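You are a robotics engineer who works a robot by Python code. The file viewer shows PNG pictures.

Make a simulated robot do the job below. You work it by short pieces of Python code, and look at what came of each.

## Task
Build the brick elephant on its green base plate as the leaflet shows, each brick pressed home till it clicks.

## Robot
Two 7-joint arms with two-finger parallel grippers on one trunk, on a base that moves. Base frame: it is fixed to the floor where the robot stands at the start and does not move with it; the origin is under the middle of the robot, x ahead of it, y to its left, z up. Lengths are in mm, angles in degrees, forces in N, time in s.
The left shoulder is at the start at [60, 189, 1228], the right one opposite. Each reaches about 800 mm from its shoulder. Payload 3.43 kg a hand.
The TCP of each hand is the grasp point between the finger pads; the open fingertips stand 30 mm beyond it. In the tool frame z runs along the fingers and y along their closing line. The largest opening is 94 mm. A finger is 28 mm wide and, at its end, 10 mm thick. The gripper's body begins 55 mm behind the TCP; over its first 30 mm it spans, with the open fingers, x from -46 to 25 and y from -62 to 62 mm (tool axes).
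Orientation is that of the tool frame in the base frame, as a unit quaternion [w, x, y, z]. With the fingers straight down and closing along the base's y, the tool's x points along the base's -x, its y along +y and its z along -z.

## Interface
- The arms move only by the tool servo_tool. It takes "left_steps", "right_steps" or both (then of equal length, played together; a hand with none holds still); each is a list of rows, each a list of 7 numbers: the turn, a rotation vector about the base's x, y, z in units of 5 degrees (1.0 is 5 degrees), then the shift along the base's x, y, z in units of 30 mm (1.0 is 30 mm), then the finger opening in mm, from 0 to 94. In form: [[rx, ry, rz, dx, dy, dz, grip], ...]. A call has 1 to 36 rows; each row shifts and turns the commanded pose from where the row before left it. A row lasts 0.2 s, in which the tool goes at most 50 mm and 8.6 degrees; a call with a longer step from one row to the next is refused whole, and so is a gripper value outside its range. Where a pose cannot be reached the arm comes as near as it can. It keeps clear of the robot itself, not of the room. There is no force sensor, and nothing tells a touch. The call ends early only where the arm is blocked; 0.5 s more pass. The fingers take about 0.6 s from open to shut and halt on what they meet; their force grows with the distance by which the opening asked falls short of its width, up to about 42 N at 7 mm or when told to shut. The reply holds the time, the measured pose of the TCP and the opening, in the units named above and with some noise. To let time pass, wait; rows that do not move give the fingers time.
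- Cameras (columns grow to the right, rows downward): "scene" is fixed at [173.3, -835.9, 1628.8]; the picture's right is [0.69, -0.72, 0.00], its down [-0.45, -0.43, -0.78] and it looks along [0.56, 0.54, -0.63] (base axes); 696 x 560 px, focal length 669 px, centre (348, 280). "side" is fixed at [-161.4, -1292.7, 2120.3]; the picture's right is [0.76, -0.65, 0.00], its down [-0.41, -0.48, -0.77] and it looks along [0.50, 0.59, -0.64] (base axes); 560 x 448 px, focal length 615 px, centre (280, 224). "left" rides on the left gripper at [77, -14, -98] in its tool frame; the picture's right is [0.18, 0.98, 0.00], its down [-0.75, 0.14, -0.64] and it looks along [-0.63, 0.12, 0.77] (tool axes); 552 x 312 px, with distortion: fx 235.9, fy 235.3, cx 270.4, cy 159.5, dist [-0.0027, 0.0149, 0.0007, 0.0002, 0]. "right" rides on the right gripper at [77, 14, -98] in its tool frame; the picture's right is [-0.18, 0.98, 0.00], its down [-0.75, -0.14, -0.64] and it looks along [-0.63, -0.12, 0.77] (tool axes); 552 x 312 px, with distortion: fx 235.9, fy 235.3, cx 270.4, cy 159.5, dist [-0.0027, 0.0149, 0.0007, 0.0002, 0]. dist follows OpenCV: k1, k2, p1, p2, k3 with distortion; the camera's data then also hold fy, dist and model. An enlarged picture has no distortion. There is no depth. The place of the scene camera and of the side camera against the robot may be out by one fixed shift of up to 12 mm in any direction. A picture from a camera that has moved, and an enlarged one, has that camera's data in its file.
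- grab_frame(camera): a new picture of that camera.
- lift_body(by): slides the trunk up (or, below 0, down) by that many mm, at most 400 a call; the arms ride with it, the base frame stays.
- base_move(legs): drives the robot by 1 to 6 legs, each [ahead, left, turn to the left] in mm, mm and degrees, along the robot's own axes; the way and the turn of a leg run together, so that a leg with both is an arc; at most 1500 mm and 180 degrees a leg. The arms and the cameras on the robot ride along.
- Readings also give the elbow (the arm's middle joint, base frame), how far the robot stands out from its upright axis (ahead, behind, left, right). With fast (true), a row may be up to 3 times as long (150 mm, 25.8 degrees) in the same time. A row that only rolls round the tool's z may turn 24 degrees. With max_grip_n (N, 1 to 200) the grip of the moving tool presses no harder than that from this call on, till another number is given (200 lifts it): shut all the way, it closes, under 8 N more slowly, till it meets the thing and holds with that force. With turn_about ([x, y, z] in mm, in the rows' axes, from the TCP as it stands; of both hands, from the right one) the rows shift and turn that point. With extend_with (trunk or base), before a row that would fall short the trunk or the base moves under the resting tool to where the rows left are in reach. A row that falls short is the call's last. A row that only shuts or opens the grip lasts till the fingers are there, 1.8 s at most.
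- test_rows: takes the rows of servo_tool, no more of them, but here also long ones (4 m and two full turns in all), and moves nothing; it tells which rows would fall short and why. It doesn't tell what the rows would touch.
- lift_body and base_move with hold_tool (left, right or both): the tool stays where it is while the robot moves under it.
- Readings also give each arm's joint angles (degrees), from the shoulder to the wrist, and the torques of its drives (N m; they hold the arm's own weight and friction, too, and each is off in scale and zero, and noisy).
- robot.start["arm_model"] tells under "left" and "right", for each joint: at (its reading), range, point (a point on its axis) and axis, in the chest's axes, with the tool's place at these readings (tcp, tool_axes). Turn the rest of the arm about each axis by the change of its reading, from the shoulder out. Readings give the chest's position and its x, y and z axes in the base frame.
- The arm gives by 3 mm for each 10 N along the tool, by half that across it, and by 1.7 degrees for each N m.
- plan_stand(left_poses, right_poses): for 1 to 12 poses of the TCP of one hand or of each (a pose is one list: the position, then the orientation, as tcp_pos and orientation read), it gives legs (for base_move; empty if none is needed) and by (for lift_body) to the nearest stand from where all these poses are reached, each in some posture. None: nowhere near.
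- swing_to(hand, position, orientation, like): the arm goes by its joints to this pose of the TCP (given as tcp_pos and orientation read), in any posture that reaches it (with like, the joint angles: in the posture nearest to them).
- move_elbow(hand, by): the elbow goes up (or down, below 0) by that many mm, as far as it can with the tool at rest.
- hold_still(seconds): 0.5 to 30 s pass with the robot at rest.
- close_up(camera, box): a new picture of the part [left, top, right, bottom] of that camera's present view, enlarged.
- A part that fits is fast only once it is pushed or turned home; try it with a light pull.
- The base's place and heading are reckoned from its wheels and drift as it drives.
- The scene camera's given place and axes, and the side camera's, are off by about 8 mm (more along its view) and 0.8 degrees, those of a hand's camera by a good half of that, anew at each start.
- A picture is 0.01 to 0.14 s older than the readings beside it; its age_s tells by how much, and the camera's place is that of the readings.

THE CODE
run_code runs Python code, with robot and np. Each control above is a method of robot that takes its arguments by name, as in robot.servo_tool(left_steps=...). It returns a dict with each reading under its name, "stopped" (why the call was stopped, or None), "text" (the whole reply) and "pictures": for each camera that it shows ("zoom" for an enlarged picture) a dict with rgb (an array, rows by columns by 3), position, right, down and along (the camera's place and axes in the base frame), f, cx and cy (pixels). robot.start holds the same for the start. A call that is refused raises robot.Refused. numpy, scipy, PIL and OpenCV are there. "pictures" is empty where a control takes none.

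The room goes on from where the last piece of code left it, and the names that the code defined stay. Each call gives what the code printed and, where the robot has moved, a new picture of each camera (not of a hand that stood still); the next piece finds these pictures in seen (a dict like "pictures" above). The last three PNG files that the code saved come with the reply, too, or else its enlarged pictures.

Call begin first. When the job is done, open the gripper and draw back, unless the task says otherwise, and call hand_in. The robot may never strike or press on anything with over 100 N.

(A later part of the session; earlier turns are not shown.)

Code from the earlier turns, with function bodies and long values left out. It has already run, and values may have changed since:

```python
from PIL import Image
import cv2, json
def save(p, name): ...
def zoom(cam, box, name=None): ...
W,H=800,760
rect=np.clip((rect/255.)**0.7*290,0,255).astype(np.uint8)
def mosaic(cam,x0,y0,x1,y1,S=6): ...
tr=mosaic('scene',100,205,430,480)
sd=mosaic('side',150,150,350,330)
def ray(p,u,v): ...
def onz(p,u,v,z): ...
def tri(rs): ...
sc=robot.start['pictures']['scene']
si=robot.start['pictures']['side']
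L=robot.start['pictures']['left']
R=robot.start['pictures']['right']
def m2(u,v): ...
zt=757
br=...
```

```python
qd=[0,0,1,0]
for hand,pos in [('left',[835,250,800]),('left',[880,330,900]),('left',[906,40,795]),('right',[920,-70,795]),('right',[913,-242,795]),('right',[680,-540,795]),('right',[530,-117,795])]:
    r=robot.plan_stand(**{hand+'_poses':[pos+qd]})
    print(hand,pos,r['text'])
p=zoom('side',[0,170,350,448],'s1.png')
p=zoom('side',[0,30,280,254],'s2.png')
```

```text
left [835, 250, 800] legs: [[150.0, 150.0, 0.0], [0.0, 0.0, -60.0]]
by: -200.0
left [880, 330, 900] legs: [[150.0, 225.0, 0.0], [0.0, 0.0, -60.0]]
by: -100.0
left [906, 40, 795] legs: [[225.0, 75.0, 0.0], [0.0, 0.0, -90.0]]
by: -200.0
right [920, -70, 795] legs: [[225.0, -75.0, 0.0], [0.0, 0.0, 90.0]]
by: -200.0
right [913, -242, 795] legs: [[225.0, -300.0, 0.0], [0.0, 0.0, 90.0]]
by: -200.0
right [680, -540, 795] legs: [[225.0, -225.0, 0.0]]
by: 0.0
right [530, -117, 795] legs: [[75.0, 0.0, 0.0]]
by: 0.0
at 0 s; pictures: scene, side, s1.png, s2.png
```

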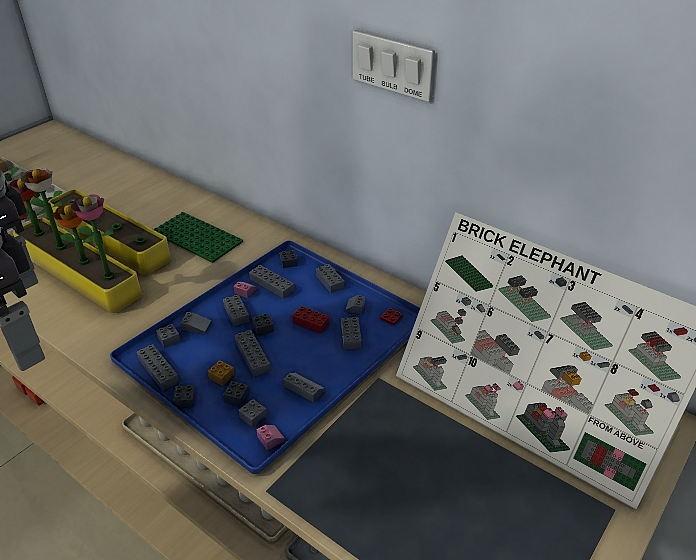

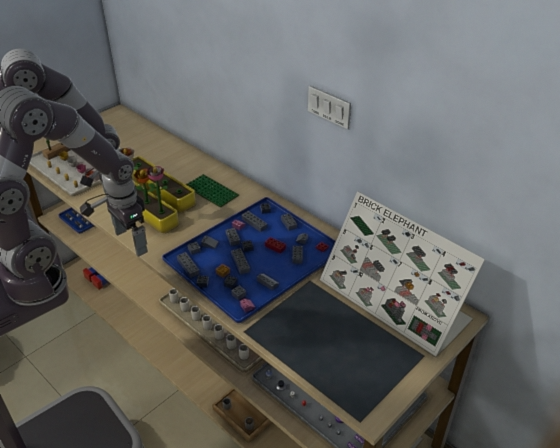

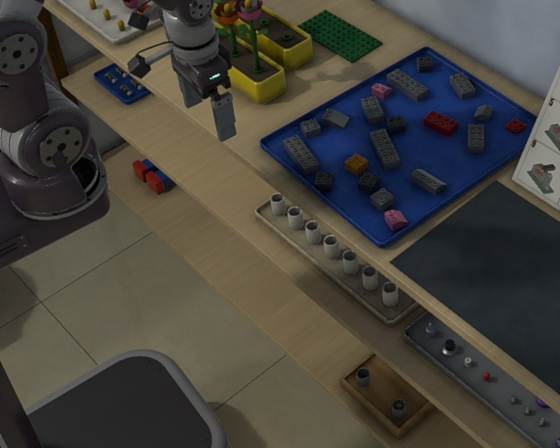

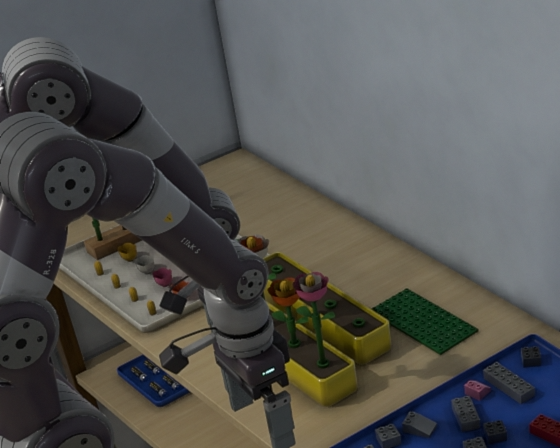

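```python
def s1(u,v): return (u/1.6,170+v/1.6)
for z in [100,150,200,250,300]:
    print(z,[onz(si,*s1(u,v),z) for u,v in [(150,350),(165,355),(222,425),(227,445),(30,405),(120,355)]])
# shelf edges
print('top edge',[onz(si,*s1(u,v),757) for u,v in [(62,45),(230,170),(380,280),(555,420)]])
for z in [200,250,300,350,400,500,550]:
    print(z,'shelf2',[onz(si,*s1(u,v),z) for u,v in [(66,80),(380,360)]],'shelf3',[onz(si,*s1(u,v),z) for u,v in [(108,172),(385,445)]])
print('cup',tri([ray(R,384,70),ray(si,*s1(278,200))]))
print('wood tray',tri([ray(R,288,45),ray(si,*s1(341,380))]))
```

```text
100 [array([218.8, 274.2, 100. ]), array([239.7, 237.6, 100. ]), array([248.5, -16.7, 100. ]), array([231.6, -67.4, 100. ]), array([-63.9, 316.3, 100. ]), array([156.7, 308.2, 100. ])]
150 [array([209.4, 235.4, 150. ]), array([229.8, 199.7, 150. ]), array([238.3, -48.3, 150. ]), array([221.8, -97.8, 150. ]), array([-66.3, 276.4, 150. ]), array([148.8, 268.6, 150. ])]
200 [array([200. , 196.7, 200. ]), array([219.9, 161.8, 200. ]), array([228.2, -79.9, 200. ]), array([ 212.1, -128.1,  200. ]), array([-68.8, 236.6, 200. ]), array([140.9, 228.9, 200. ])]
250 [array([190.6, 157.9, 250. ]), array([209.9, 123.9, 250. ]), array([ 218. , -111.5,  250. ]), array([ 202.4, -158.4,  250. ]), array([-71.2, 196.8, 250. ]), array([133. , 189.3, 250. ])]
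300 [array([181.1, 119.1, 300. ]), array([200. ,  86.1, 300. ]), array([ 207.9, -143. ,  300. ]), array([ 192.7, -188.7,  300. ]), array([-73.6, 157. , 300. ]), array([125.2, 149.7, 300. ])]
top edge [array([331.2, 652.5, 757. ]), array([413.3,  47. , 757. ]), array([ 471.5, -363.8,  757. ]), array([ 510.8, -756.8,  757. ])]
200 shelf2 [array([ 467.1, 1267.9,  200. ]), array([ 588.9, -169.6,  200. ])] shelf3 [array([386.3, 806.5, 200. ]), array([ 468. , -345.6,  200. ])]
250 shelf2 [array([ 450.8, 1201.2,  250. ]), array([ 569.3, -198.9,  250. ])] shelf3 [array([372.1, 751.8, 250. ]), array([ 451.6, -370.3,  250. ])]
300 shelf2 [array([ 434.4, 1134.5,  300. ]), array([ 549.8, -228.1,  300. ])] shelf3 [array([357.8, 697.2, 300. ]), array([ 435.2, -395. ,  300. ])]
350 shelf2 [array([ 418. , 1067.8,  350. ]), array([ 530.3, -257.4,  350. ])] shelf3 [array([343.5, 642.5, 350. ]), array([ 418.8, -419.6,  350. ])]
400 shelf2 [array([ 401.7, 1001.2,  400. ]), array([ 510.7, -286.6,  400. ])] shelf3 [array([329.3, 587.9, 400. ]), array([ 402.5, -444.3,  400. ])]
500 shelf2 [array([368.9, 867.8, 500. ]), array([ 471.7, -345.1,  500. ])] shelf3 [array([300.7, 478.6, 500. ]), array([ 369.7, -493.6,  500. ])]
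550 shelf2 [array([352.6, 801.2, 550. ]), array([ 452.1, -374.3,  550. ])] shelf3 [array([286.5, 423.9, 550. ]), array([ 353.3, -518.3,  550. ])]
cup (array([547.2, 143.8, 498.1]), [np.float64(7.349638594071769), np.float64(7.349638594071527)])
wood tray (array([ 511.2, -118.8,  139.1]), [np.float64(0.6377452967494034), np.float64(0.6377452967493962)])
at 0 s; pictures: none, as the robot has not moved
```

```python
import time
np.set_printoptions(precision=3,suppress=True,linewidth=150)
for i in range(5):
    r=robot.hold_still(seconds=0.5)
    print(r['time'],r['left_tcp_pos'],r['left_orientation'],r['left_joint angles'],r['left_joint torques'],r['left_gripper_width'],r['robot x, y, heading'])
for i in range(3):
    r=robot.grab_frame(camera='left'); p=r['pictures']['left']
    print(list(r.keys()),p['position'],p['along'])
p=zoom('left',[0,0,552,312],'l0.png'); print({k:(v if k!='rgb' else v.shape) for k,v in p.items()})
p=zoom('left',[120,70,258,148],'l1.png'); print({k:(v if k!='rgb' else v.shape) for k,v in p.items()})
p=zoom('side',[85,180,178,255],'l2.png')
```

```text
0.5 [403.9, 89.4, 1026.6] [-0.001, 0.001, 1.0, 0.0] [-16.1, 22.2, 25.8, 104.5, 0.1, 27.6, 16.0] [0.72, -11.2, -7.84, -2.85, -0.06, 0.1, 0.02] 93.9 [0.0, -2.5, 0.0]
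1.0 [403.9, 89.4, 1026.6] [-0.001, 0.001, 1.0, 0.0] [-16.1, 22.2, 25.8, 104.5, 0.1, 27.6, 16.0] [0.78, -11.26, -7.79, -2.83, -0.07, 0.03, 0.01] 93.9 [0.0, -2.5, 0.0]
1.5 [403.9, 89.4, 1026.6] [-0.001, 0.001, 1.0, 0.0] [-16.1, 22.2, 25.8, 104.5, 0.1, 27.6, 16.0] [0.53, -11.43, -7.95, -3.09, -0.06, 0.06, 0.04] 93.9 [0.0, -2.5, 0.0]
2.0 [403.9, 89.4, 1026.6] [-0.001, 0.001, 1.0, 0.0] [-16.1, 22.2, 25.8, 104.5, 0.1, 27.6, 16.0] [0.45, -11.49, -7.95, -2.82, -0.08, 0.04, 0.02] 93.9 [0.0, -2.5, 0.0]
2.5 [403.9, 89.4, 1026.6] [-0.001, 0.001, 1.0, 0.0] [-16.1, 22.2, 25.8, 104.5, 0.1, 27.6, 16.0] [0.67, -11.34, -7.78, -2.85, -0.07, 0.1, 0.03] 93.9 [0.0, -2.5, 0.0]
['stopped', 'text', 'taken', 'pictures'] [ 327.3   75.5 1123.4] [ 0.628  0.117 -0.769]
['stopped', 'text', 'taken', 'pictures'] [ 327.3   75.5 1123.4] [ 0.628  0.117 -0.769]
['stopped', 'text', 'taken', 'pictures'] [ 327.3   75.5 1123.4] [ 0.628  0.117 -0.769]
{'position': array([ 327.3,   75.5, 1123.4]), 'right': array([-0.184,  0.983, -0.   ]), 'down': array([0.756, 0.141, 0.639]), 'along': array([ 0.628,  0.117, -0.769]), 'f': 237.6, 'cx': 271.0, 'cy': 160.8, 'age_s': 0.019, 'rgb': (315, 552, 3)}
{'position': array([ 327.3,   75.5, 1123.4]), 'right': array([-0.184,  0.983, -0.   ]), 'down': array([0.756, 0.141, 0.639]), 'along': array([ 0.628,  0.117, -0.769]), 'f': 944.7, 'cx': 601.5, 'cy': 360.1, 'age_s': 0.019, 'rgb': (315, 552, 3)}
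at 3 s; pictures: scene, side, l0.png, l1.png, l2.png
```

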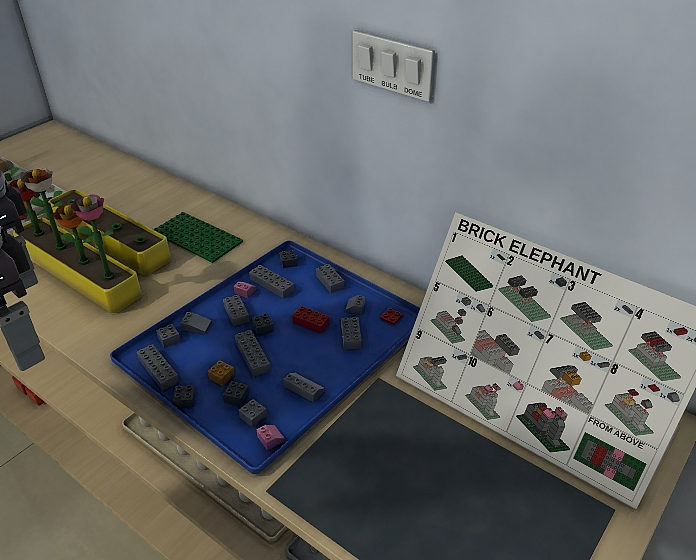

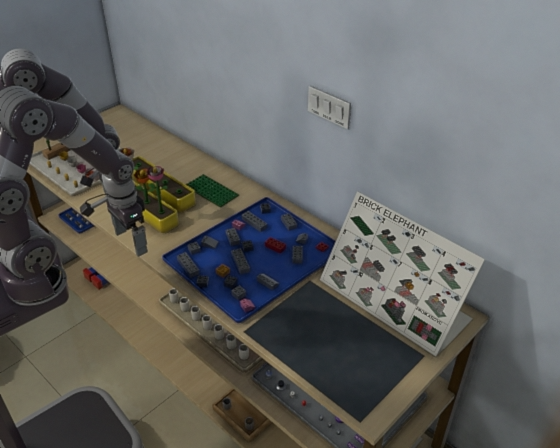

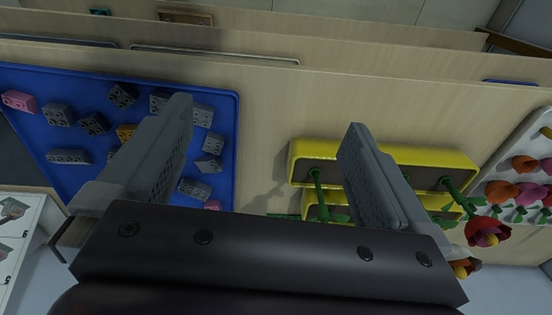

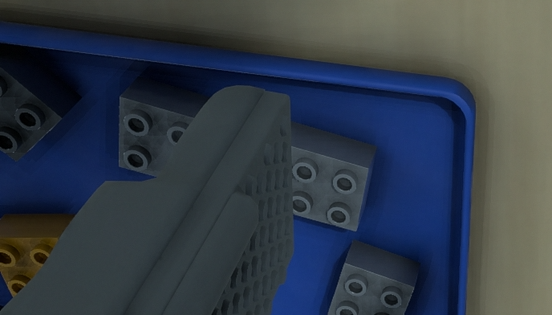

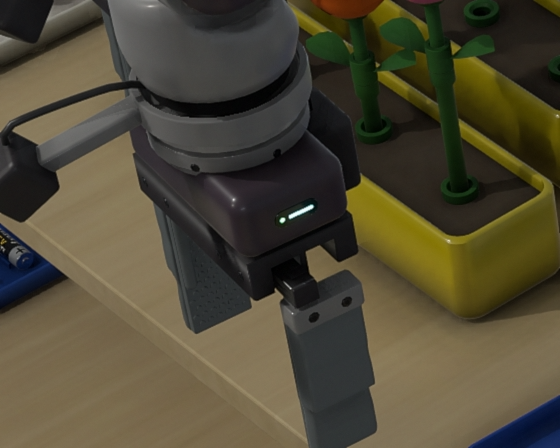

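```python
def hmosaic(cam,box=None,S=3,rot=False):
    """undistorted enlarged view built from close-ups; returns picture dict"""
    Wb,Hb=(552,312) if cam in('left','right') else robot.start['pictures'][cam]['rgb'].shape[1::-1]
    b=robot.start['pictures'][cam]
    if box is None: box=[0,0,Wb,Hb]
    x0,y0,x1,y1=[int(round(v)) for v in box]
    x0=max(x0,0);y0=max(y0,0);x1=min(x1,Wb);y1=min(y1,Hb)
    bw,bh=int(Wb/S),int(Hb/S)
    F=b['f']*S; cx=(b['cx']-x0)*S; cy=(b['cy']-y0)*S
    out=np.zeros((int((y1-y0)*S),int((x1-x0)*S),3),np.uint8)
    best=np.full(out.shape[:2],-1e9,np.float32)
    nx=max(1,int(np.ceil((x1-x0-3)/(bw-3)))); ny=max(1,int(np.ceil((y1-y0-3)/(bh-3))))
    ys,xs=np.mgrid[0:out.shape[0],0:out.shape[1]].astype(np.float32)
    xs_=np.linspace(x0,max(x0,x1-bw),nx); ys_=np.linspace(y0,max(y0,y1-bh),ny)
    for bx in xs_:
        for by in ys_:
            bx=int(min(max(round(bx),0),Wb-bw)); by=int(min(max(round(by),0),Hb-bh))
            p=zoom(cam,[bx,by,bx+bw,by+bh])
            s=p['f']/F
            mu=(xs+0.5-cx)*s+p['cx']-0.5; mv=(ys+0.5-cy)*s+p['cy']-0.5
            im=p['rgb']
            w=cv2.remap(im,mu.astype(np.float32),mv.astype(np.float32),cv2.INTER_LINEAR,borderMode=cv2.BORDER_REPLICATE)
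            d=np.minimum(np.minimum(mu,im.shape[1]-1-mu),np.minimum(mv,im.shape[0]-1-mv))
            m=d>best
            out[m]=w[m]; best[m]=d[m]
    q={k:np.array(p[k]) for k in('position','right','down','along')}
    q.update(rgb=out,f=F,cx=cx,cy=cy)
    return q
t0=time.time()
pr=hmosaic('right',[0,0,552,160],S=3); save(pr,'pr.png')
pl=hmosaic('left',[0,0,552,160],S=3); save(pl,'pl.png')
print(time.time()-t0)
ps=hmosaic('side',[0,260,380,448],S=3); save(ps,'ps.png')
```

```text
14.983757972717285
at 3 s; pictures: pr.png, pl.png, ps.png
```

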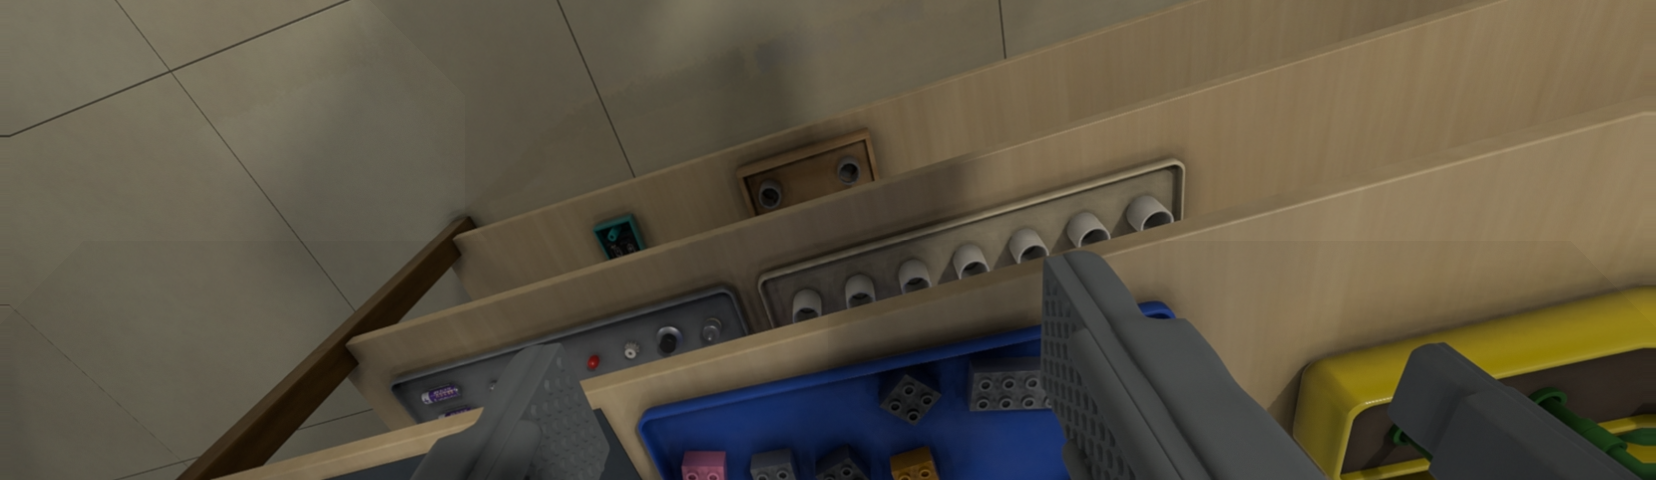

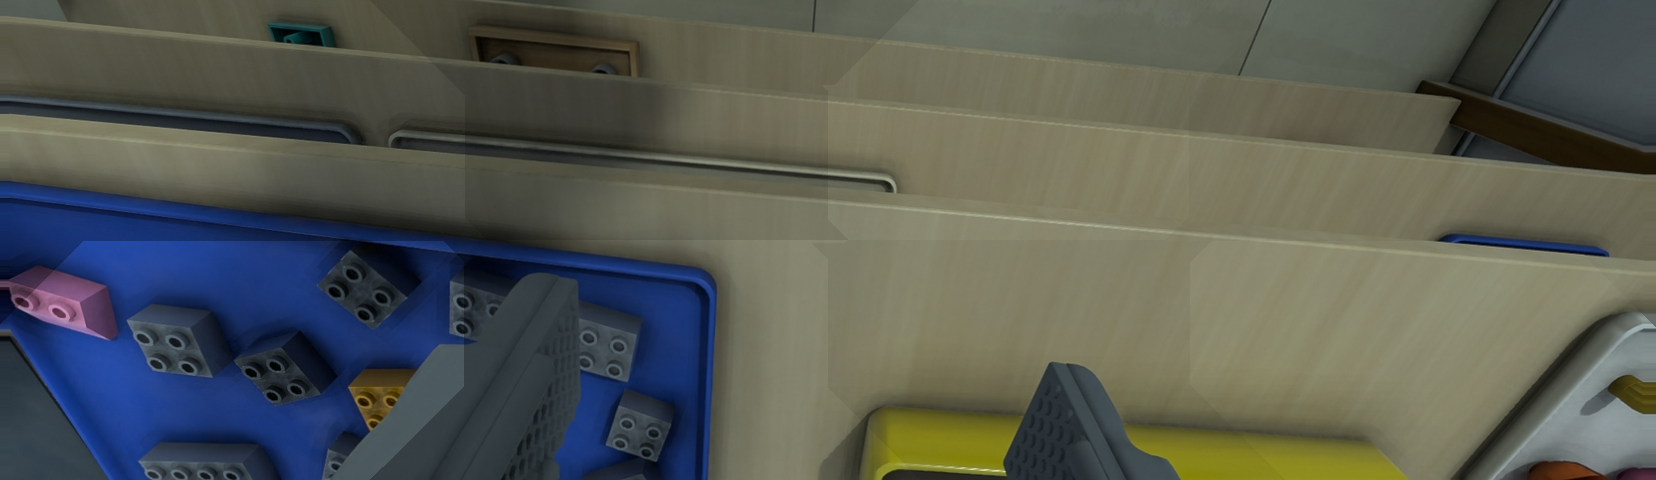

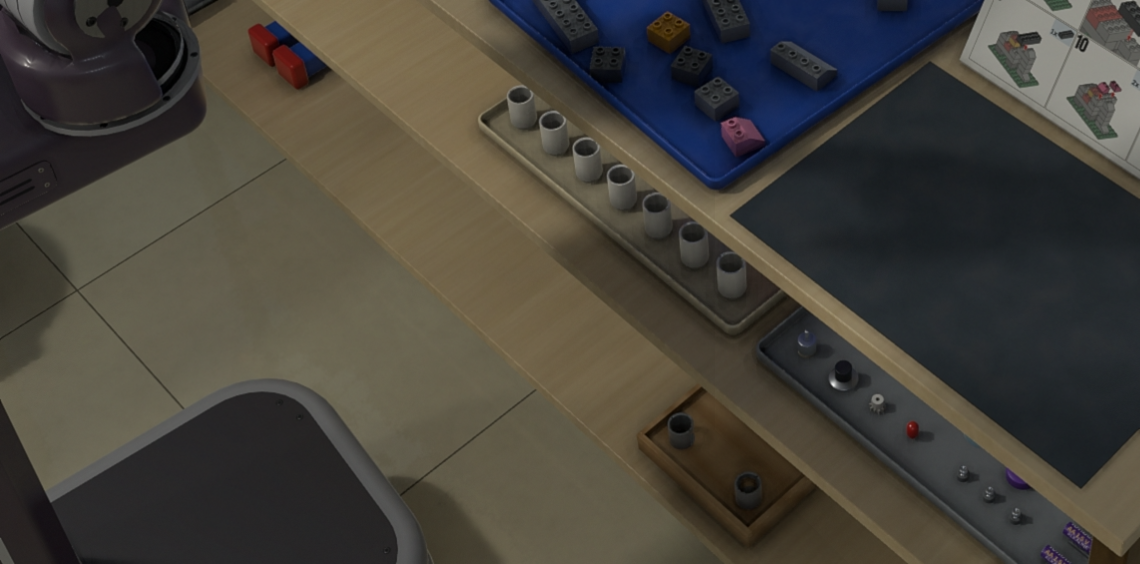

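```python
np.set_printoptions(precision=1,suppress=True,linewidth=150)
def edgefit(obs):
    # horizontal line: n*cos+.. unknown (yaw,n,z)
    from scipy.optimize import least_squares
    def f(x):
        yaw,n,z=x; res=[]
        for p,u,v in obs:
            P=onz(p,u,v,z); o=p['position']
            res.append((P[0]*np.cos(yaw)+P[1]*np.sin(yaw)-n)/np.linalg.norm(P-o)*1000)
        return res
    s=least_squares(f,[0.1,430,400]); return np.degrees(s.x[0]),s.x[1:],s.fun
print(edgefit([(pr,460,238),(pr,1200,3),(pl,815,33),(pl,1455,98),(ps,200,78),(ps,700,548)]))
print(edgefit([(pr,348,346),(pr,1500,6),(pl,0,20),(pl,1650,178),(ps,310,48),(ps,905,555)]))
print(edgefit([(pr,590,388),(pr,1640,116),(pl,30,122),(pl,1620,270),(ps,450,5),(ps,1120,540)]))
for z in [150,200,250]:
    print(z,[onz(ps,u,v,z) for u,v in [(50,488),(225,388),(320,392),(415,510)]])
```

```text
(np.float64(5.789843562469892), array([469.3, 107.6]), array([ 1.5,  2.7, -2.2,  0. ,  0.1, -3.1]))
(np.float64(5.699342081431237), array([468.4, 456. ]), array([ 0.9,  0.8, -0.8, -0. , -1.7, -0.4]))
(np.float64(5.5155462340442964), array([447.1, 768.2]), array([-3.4, -2.2, -1. ,  1.8,  8.4,  7.3]))
150 [array([-71.3, 283.1, 150. ]), array([153.9, 279.1, 150. ]), array([242.6, 195.9, 150. ]), array([248.6, -27.8, 150. ])]
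200 [array([-73.6, 243.2, 200. ]), array([145.9, 239.2, 200. ]), array([232.3, 158.1, 200. ]), array([238.2, -59.9, 200. ])]
250 [array([-75.9, 203.2, 250. ]), array([137.9, 199.4, 250. ]), array([222.1, 120.3, 250. ]), array([227.8, -92. , 250. ])]
at 3 s; pictures: none, as the robot has not moved
```

```python
r=robot.base_move(legs=[[0,0,-84.3]]); print(r['stopped'],r['time'],r['robot x, y, heading'])
r=robot.base_move(legs=[[-90,150,0]]); print(r['text'])
ps=hmosaic('side',[0,200,300,448],S=3); save(ps,'ps.png')
```

```text
None 6.4 [-2.4, -2.6, -81.9]
time: 8.6
left_tcp_pos: [284.2, -277.3, 1025.7]
left_orientation: [0.0, 0.655, 0.755, 0.001]
left_gripper_width: 93.9
left_joint angles: [-16.1, 22.2, 25.8, 104.5, 0.1, 27.6, 16.0]
left_joint torques: [0.58, -11.14, -7.89, -3.1, -0.14, 0.12, 0.06]
left_elbow: [305.0, -123.4, 1457.1]
right_tcp_pos: [28.5, -222.8, 1103.8]
right_orientation: [0.0, 0.655, 0.755, 0.001]
right_gripper_width: 94.0
right_joint angles: [-7.5, -4.8, 27.4, 124.8, 0.0, 32.7, 7.5]
right_joint torques: [0.23, -5.85, -7.43, -3.32, 0.09, -0.06, -0.09]
right_elbow: [-21.0, -54.7, 1518.8]
trunk travel left (down, up): [-800.0, 190.0]
robot x, y, heading: [137.5, 109.6, -81.9]
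stands out: [455.0, 258.0, 269.0, 263.0]
chest position: [138.2, 107.5, 1227.4]
chest axes: [[0.1408, -0.99, -0.0012], [0.99, 0.1408, 0.0004], [-0.0003, -0.0012, 1.0]]
at 9 s; pictures: scene, right, left, side, ps.png
```

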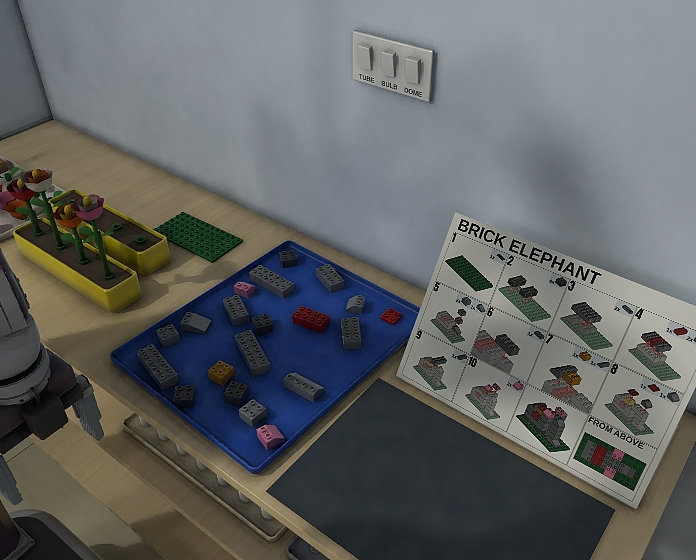

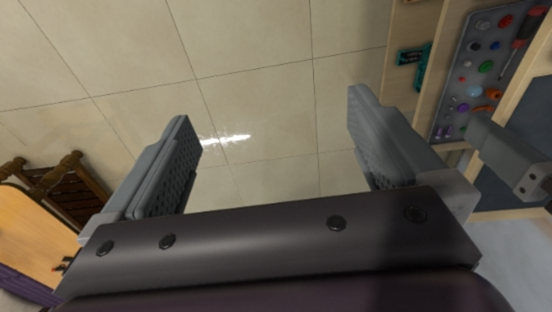

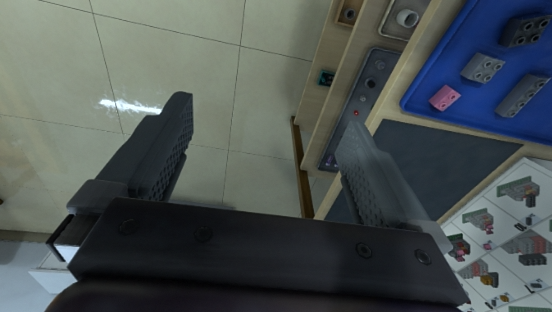

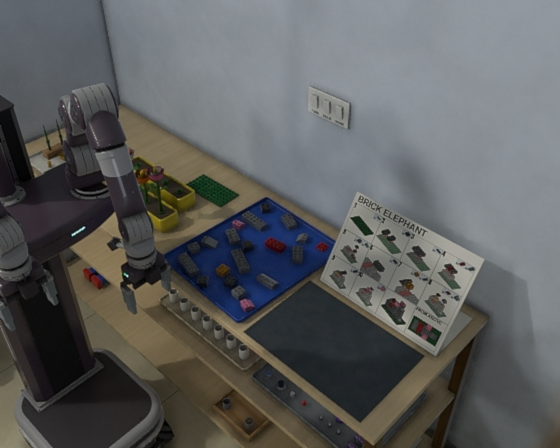

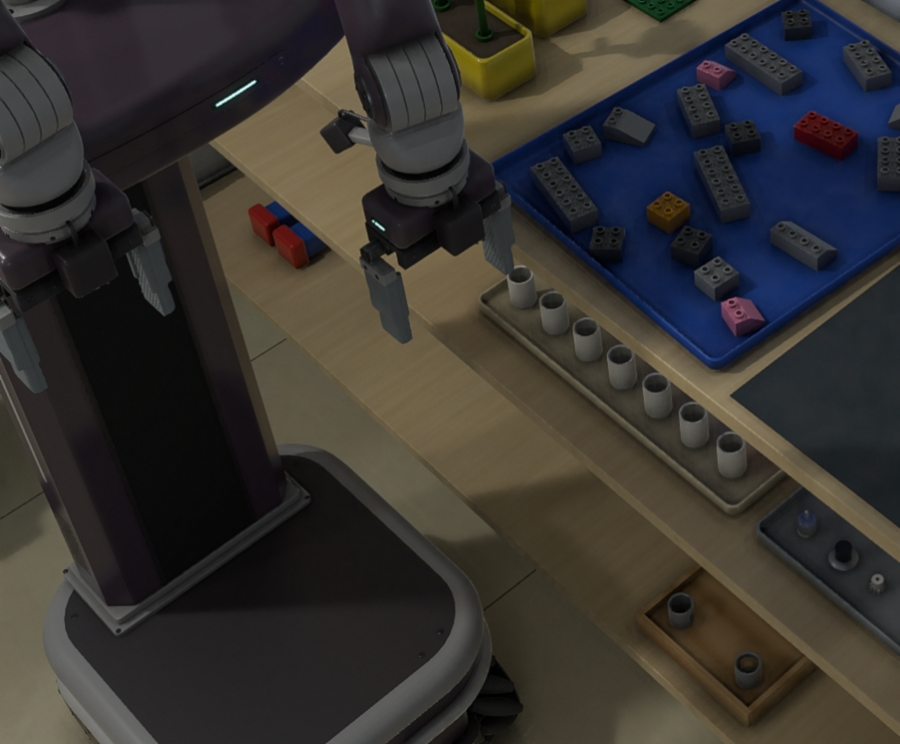

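```python
ya=np.radians(5.7)
def nt(P): return np.array([P[0]*np.cos(ya)+P[1]*np.sin(ya),-P[0]*np.sin(ya)+P[1]*np.cos(ya),P[2]])
for z in [40,76,110]:
    print('wheel',z,nt(onz(ps,522,705,z)),nt(onz(ps,495,660,z)))
for z in [150,180,200,220]:
    print('base',z,nt(onz(ps,330,452,z)),nt(onz(ps,470,585,z)),nt(onz(ps,50,660,z)),nt(onz(ps,130,742,z)))
print('shelf',nt(onz(ps,535,570,108)), 'centre',nt([137.5,109.6,0]))
```

```text
wheel 40 [354.7 -98.   40. ] [370.8 -22.8  40. ]
wheel 76 [ 343.5 -118.3   76. ] [359.4 -44.4  76. ]
wheel 110 [ 333.  -137.5  110. ] [348.6 -64.8 110. ]
base 150 [378.5 323.  150. ] [380.3  18.8 150. ] [-37.6 298.9 150. ] [-26.1 131.  150. ]
base 180 [368.4 298.8 180. ] [370.1  -0.8 180. ] [-41.4 275.  180. ] [-30.1 109.7 180. ]
base 200 [361.6 282.6 200. ] [363.3 -13.9 200. ] [-44.  259.1 200. ] [-32.8  95.4 200. ]
base 220 [354.8 266.4 220. ] [356.5 -27.  220. ] [-46.5 243.2 220. ] [-35.5  81.2 220. ]
shelf [466.7   4.2 108. ] centre [147.7  95.4   0. ]
at 9 s; pictures: none, as the robot has not moved
```

```python
r=robot.base_move(legs=[[0,0,-2.4],[5,60,0]]); print(r['text'])
from scipy.spatial.transform import Rotation as Ro
from scipy.optimize import least_squares
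ST=r
def q2R(q): return Ro.from_quat([q[1],q[2],q[3],q[0]]).as_matrix()
def R2q(R):
    q=Ro.from_matrix(R).as_quat(); return [float(q[3]),float(q[0]),float(q[1]),float(q[2])]
def Rz(a): return Ro.from_euler('z',a,degrees=True).as_matrix()
RD=np.array([[-1,0,0],[0,1,0],[0,0,-1.]])
def Rdown(yaw): return Rz(yaw)@RD     # yaw 0: camera on the -x side, closing along y
def pose(r=None):
    r=r or ST
    return np.array(r['left_tcp_pos'],float),q2R(r['left_orientation'])
def yawof(R): return np.degrees(np.arctan2(-R[0,1],R[1,1]))
AM=robot.start['arm_model']['left']
def fk(q,r=None,full=False):
    r=r or ST
    T=np.eye(4); pts=[]
    for i in range(7):
        pt=np.array(AM['point'][i]); pts.append(T[:3,:3]@pt+T[:3,3])
        Rm=Ro.from_rotvec(np.array(AM['axis'][i])*np.radians(q[i]-AM['at'][i])).as_matrix()
        M=np.eye(4);M[:3,:3]=Rm;M[:3,3]=pt-Rm@pt
        T=T@M
    C=np.array(r['chest axes']).T; c=np.array(r['chest position'])
    tcp=C@(T[:3,:3]@np.array(AM['tcp'])+T[:3,3])+c
    Rt=C@T[:3,:3]@np.array(AM['tool_axes']).T
    pts=[C@p+c for p in pts]
    # axes for the jacobian
    return (tcp,Rt,pts) if full else (tcp,Rt)
print(fk(r['left_joint angles'],full=True),pose())
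def rows_to(p0,R0,p1,R1,grip,v=30,w=8):
    rv=Ro.from_matrix(R1@R0.T).as_rotvec(degrees=True); d=np.array(p1,float)-p0
    n=int(max(1,np.ceil(np.linalg.norm(d)/v),np.ceil(np.linalg.norm(rv)/w)))
    return [[*map(float,rv/n/5),*map(float,d/n/30),float(grip)] for _ in range(n)]
p0,R0=pose()
rows=rows_to(p0,R0,p0+[0,0,60],R0,94)+rows_to(p0+[0,0,60],R0,[680,-100,1060],Rdown(0),94)
print(len(rows),robot.test_rows(left_steps=rows)['text'])
```

```text
time: 10.4
left_tcp_pos: [329.6, -283.1, 1026.1]
left_orientation: [-0.002, 0.671, 0.741, 0.001]
left_gripper_width: 93.9
left_joint angles: [-16.1, 22.2, 25.8, 104.5, 0.1, 27.6, 16.0]
left_joint torques: [-0.24, -11.49, -7.76, -3.12, -0.02, 0.07, -0.03]
left_elbow: [353.2, -126.1, 1456.4]
right_tcp_pos: [76.2, -218.0, 1104.8]
right_orientation: [-0.001, 0.671, 0.742, 0.0]
right_gripper_width: 94.0
right_joint angles: [-7.5, -4.7, 27.4, 124.7, 0.0, 32.7, 7.5]
right_joint torques: [0.63, -5.86, -7.09, -3.55, -0.05, -0.02, 0.0]
right_elbow: [34.3, -46.2, 1518.8]
trunk travel left (down, up): [-800.0, 190.0]
robot x, y, heading: [196.2, 108.0, -84.2]
stands out: [455.0, 257.0, 272.0, 260.0]
chest position: [201.0, 109.9, 1228.2]
chest axes: [[0.0992, -0.9951, -0.0014], [0.9951, 0.0992, -0.002], [0.0022, -0.0012, 1.0]]
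(array([ 330. , -280.3, 1026.9]), array([[-0.1,  1. , -0. ],
       [ 1. ,  0.1,  0. ],
       [ 0. , -0. , -1. ]]), [array([ 394.8,   70.4, 1128.1]), array([ 395. ,   70.3, 1228.1]), array([ 384.5,   11.3, 1375.2]), array([ 359.2, -127.5, 1455.7]), array([ 346.3, -197.1, 1395. ]), array([ 330.5, -280.7, 1231.9]), array([ 330.3, -280.5, 1161.9])]) (array([ 329.6, -283.1, 1026.1]), array([[-0.1,  1. , -0. ],
       [ 1. ,  0.1,  0. ],
       [ 0. , -0. , -1. ]]))
16 every row is in reach
at 10 s; pictures: scene, right, left, side
```

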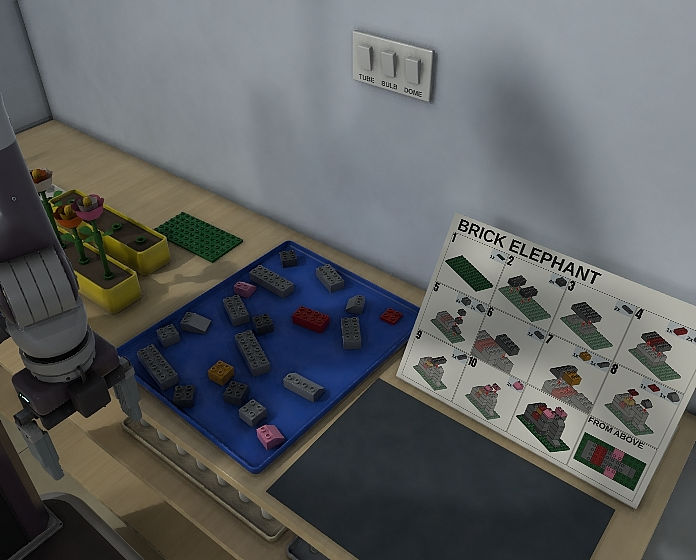

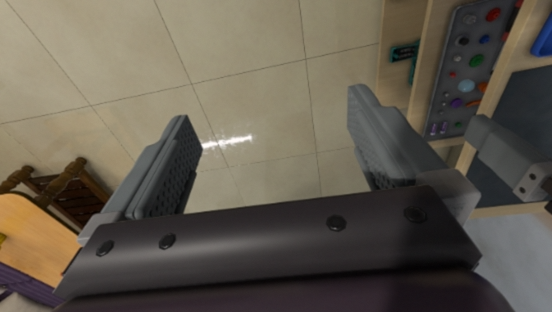

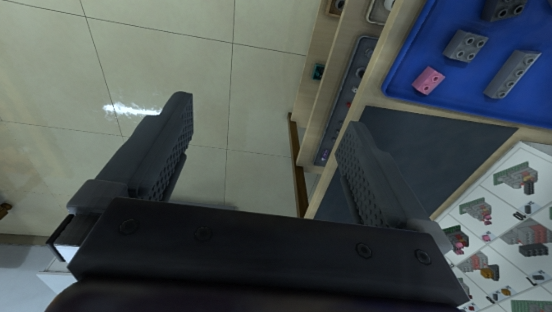

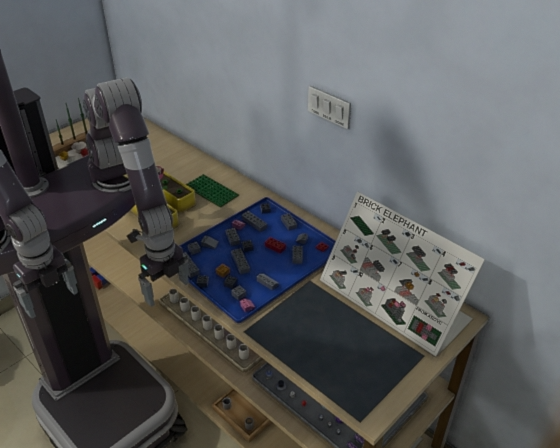

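```python
GRIP=94
def send(rows,**kw):
    global ST
    for i in range(0,len(rows),36):
        r=robot.servo_tool(left_steps=rows[i:i+36],**kw); ST=r
        if r['stopped']: print('STOPPED',r['stopped']); break
    return r
def show():
    p,R=pose(); print('t',ST['time'],'tcp',p,'yaw %.2f'%yawof(R),'z-axis',np.round(R[:,2],4).tolist(),'w',ST['left_gripper_width'],'q',ST['left_joint angles'],'chest z',ST['chest position'][2])
np.set_printoptions(precision=2,suppress=True,linewidth=170)
r=send([[0,0,0,1,0,0,94]]); show(); print(r['text']); print(r['pictures'].keys())
p0,R0=pose()
r=send(rows_to(p0,R0,[560,-240,1020],Rdown(-50),94)+rows_to(np.array([560,-240,1020.]),Rdown(-50),[700,-60,960],Rdown(0),94)); show()
```

```text
t 11.7 tcp [ 358.5 -281.6 1027.3] yaw -84.32 z-axis [-0.0015, 0.0013, -1.0] w 93.9 q [-11.3, 21.4, 26.1, 105.4, 0.1, 27.1, 11.2] chest z 1227.5
time: 11.7
left_tcp_pos: [358.5, -281.6, 1027.3]
left_orientation: [-0.001, 0.671, 0.741, 0.0]
left_gripper_width: 93.9
left_joint angles: [-11.3, 21.4, 26.1, 105.4, 0.1, 27.1, 11.2]
left_joint torques: [0.77, -11.56, -7.47, -2.75, -0.06, 0.08, 0.0]
left_elbow: [373.1, -126.9, 1458.6]
right_tcp_pos: [74.6, -217.6, 1103.8]
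right_orientation: [0.0, 0.671, 0.742, 0.001]
right_gripper_width: 94.0
right_joint angles: [-7.5, -4.7, 27.4, 124.8, 0.0, 32.7, 7.5]
right_joint torques: [0.06, -5.97, -7.24, -3.41, 0.01, -0.03, -0.06]
right_elbow: [32.4, -46.6, 1518.5]
left joints allow a turn about the tool's z of: [180.0, -160.0]
trunk travel left (down, up): [-800.0, 190.0]
robot x, y, heading: [196.0, 108.0, -84.2]
stands out: [455.0, 257.0, 266.0, 262.0]
chest position: [198.3, 108.6, 1227.5]
chest axes: [[0.099, -0.9951, -0.0012], [0.9951, 0.099, 0.0], [0.0001, -0.0012, 1.0]]
dict_keys([])
t 15.8 tcp [699.8 -60.4 960.8] yaw -0.11 z-axis [0.0, 0.006, -1.0] w 93.9 q [61.3, 27.4, 32.9, 104.4, -1.3, 15.3, 24.0] chest z 1228.0
at 16 s; pictures: scene, left, side
```

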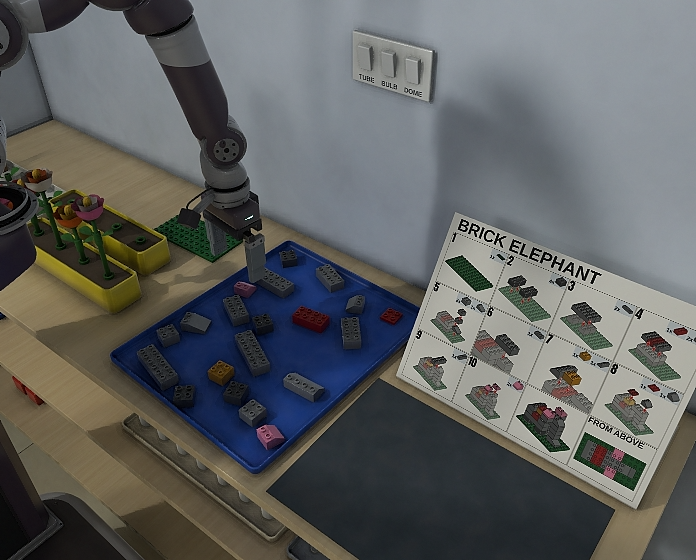

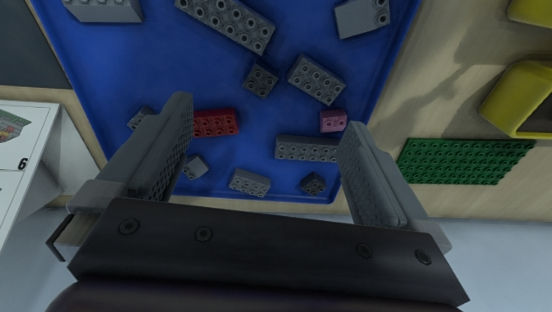

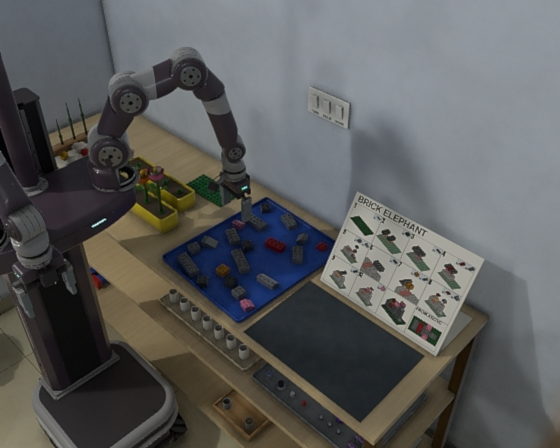

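```python
ST=robot.lift_body(by=-90,hold_tool='left'); print(ST['stopped']); show()
def goto(p,R,grip=None,v=30,w=8,test=True,**kw):
    global GRIP
    if grip is not None: GRIP=grip
    p0,R0=pose()
    rows=rows_to(p0,R0,p,R,GRIP,v,w)
    if test and len(rows)<=36:
        t=robot.test_rows(left_steps=rows)['text']
        if not t.startswith('every row'): raise RuntimeError(t)
    return send(rows,**kw)
goto([820,100,960],Rdown(7)); show()
goto([850,250,900],Rdown(7)); show()
p=hmosaic('left',[130,0,420,215],S=3); save(p,'a.png')
p=zoom('left',[225,60,317,112],'b.png')
```

```text
None
t 17.9 tcp [700.1 -58.6 960.4] yaw -0.23 z-axis [0.004, 0.006, -1.0] w 93.9 q [61.3, 14.9, 27.6, 109.1, -0.7, 28.5, 23.3] chest z 1140.4
t 19.9 tcp [819.8  99.4 959.9] yaw 7.00 z-axis [-0.0013, -0.0121, -0.9999] w 93.9 q [88.6, 30.8, 20.6, 88.3, 0.9, 40.5, 2.2] chest z 1140.4
t 22.2 tcp [848.  249.8 898.7] yaw 7.11 z-axis [-0.0005, 0.008, -1.0] w 93.9 q [105.8, 48.5, 17.3, 71.3, -0.5, 42.7, -14.0] chest z 1140.5
at 22 s; pictures: scene, right, left, side, a.png, b.png
```

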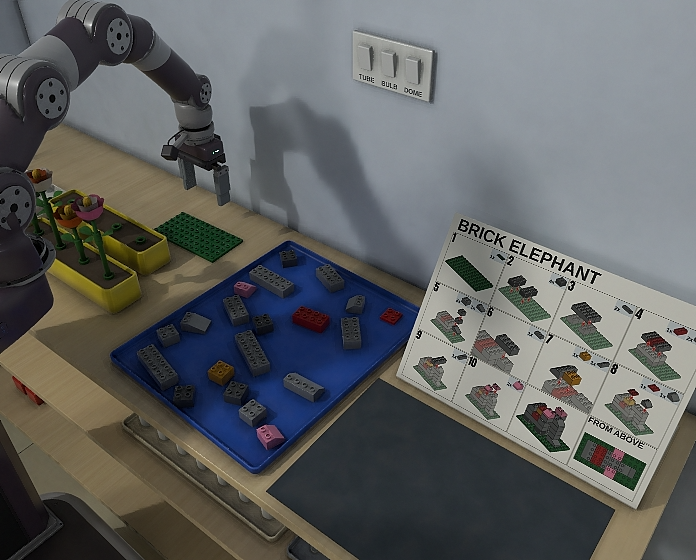

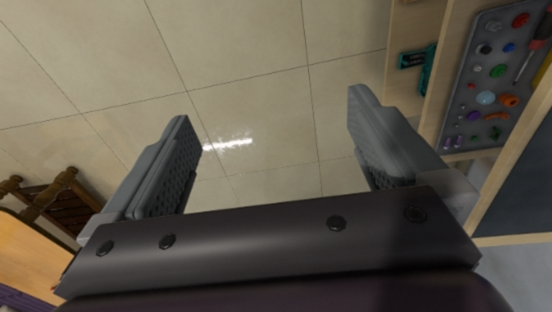

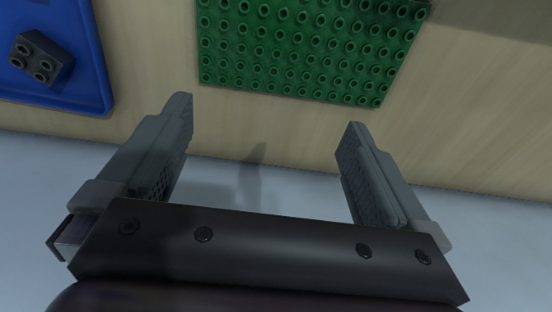

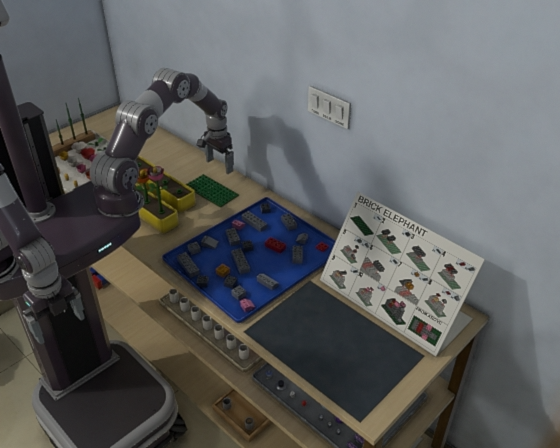

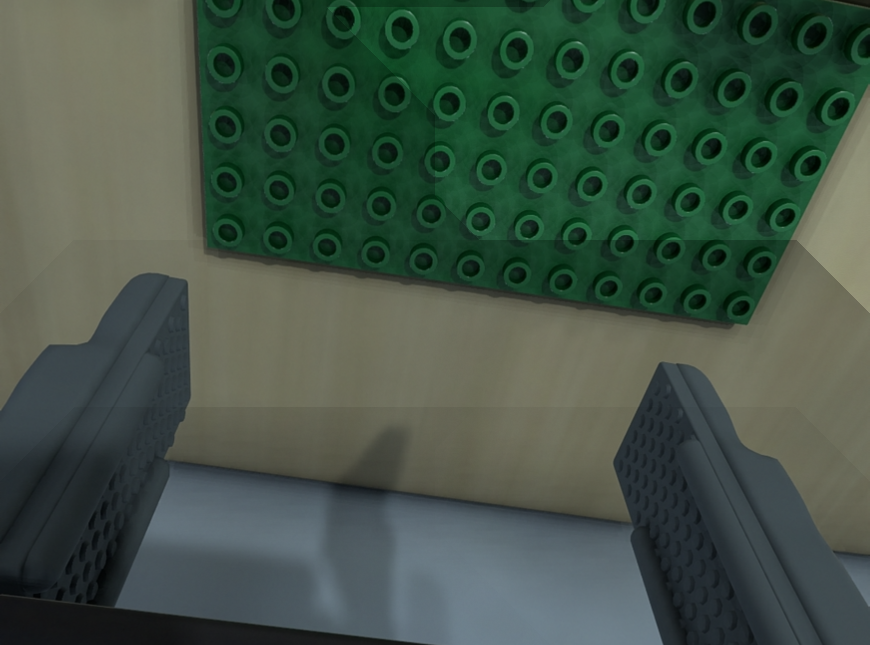

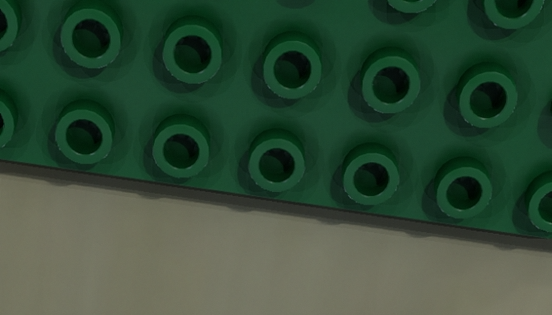

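```python
def proj(p,P):
    P=np.asarray(P,float); d=P-p['position']
    z=d@p['along']
    return np.stack([p['cx']+p['f']*(d@p['right'])/z,p['cy']+p['f']*(d@p['down'])/z],-1)
def ortho(p,O,ex,ey,xr,yr,s=8):
    """plane view; col = x along ex, row = y along ey"""
    xs=np.arange(xr[0],xr[1],1/s); ys=np.arange(yr[0],yr[1],1/s)
    X,Y=np.meshgrid(xs,ys)
    P=np.asarray(O,float)+X[...,None]*ex+Y[...,None]*ey
    uv=proj(p,P)-0.5
    im=cv2.remap(p['rgb'],uv[...,0].astype(np.float32),uv[...,1].astype(np.float32),cv2.INTER_CUBIC)
    h,w=p['rgb'].shape[:2]
    m=(uv[...,0]>1)&(uv[...,0]<w-2)&(uv[...,1]>1)&(uv[...,1]<h-2)
    return im,m
goto([800,245,860],Rdown(7)); show()
p=hmosaic('left',[130,0,420,215],S=3); save(p,'a.png')
im,m=ortho(p,[835,250,772],Rz(7)@[0,-1,0],Rz(7)@[-1,0,0],(-120,120),(-70,70),6)
Image.fromarray(im).save('b.png')
```

```text
t 23.1 tcp [801.5 244.4 858.8] yaw 7.00 z-axis [-0.004, -0.0002, -1.0] w 93.9 q [107.4, 44.9, 23.8, 79.7, -0.2, 31.7, -16.0] chest z 1140.5
at 23 s; pictures: scene, left, side, a.png, b.png
```

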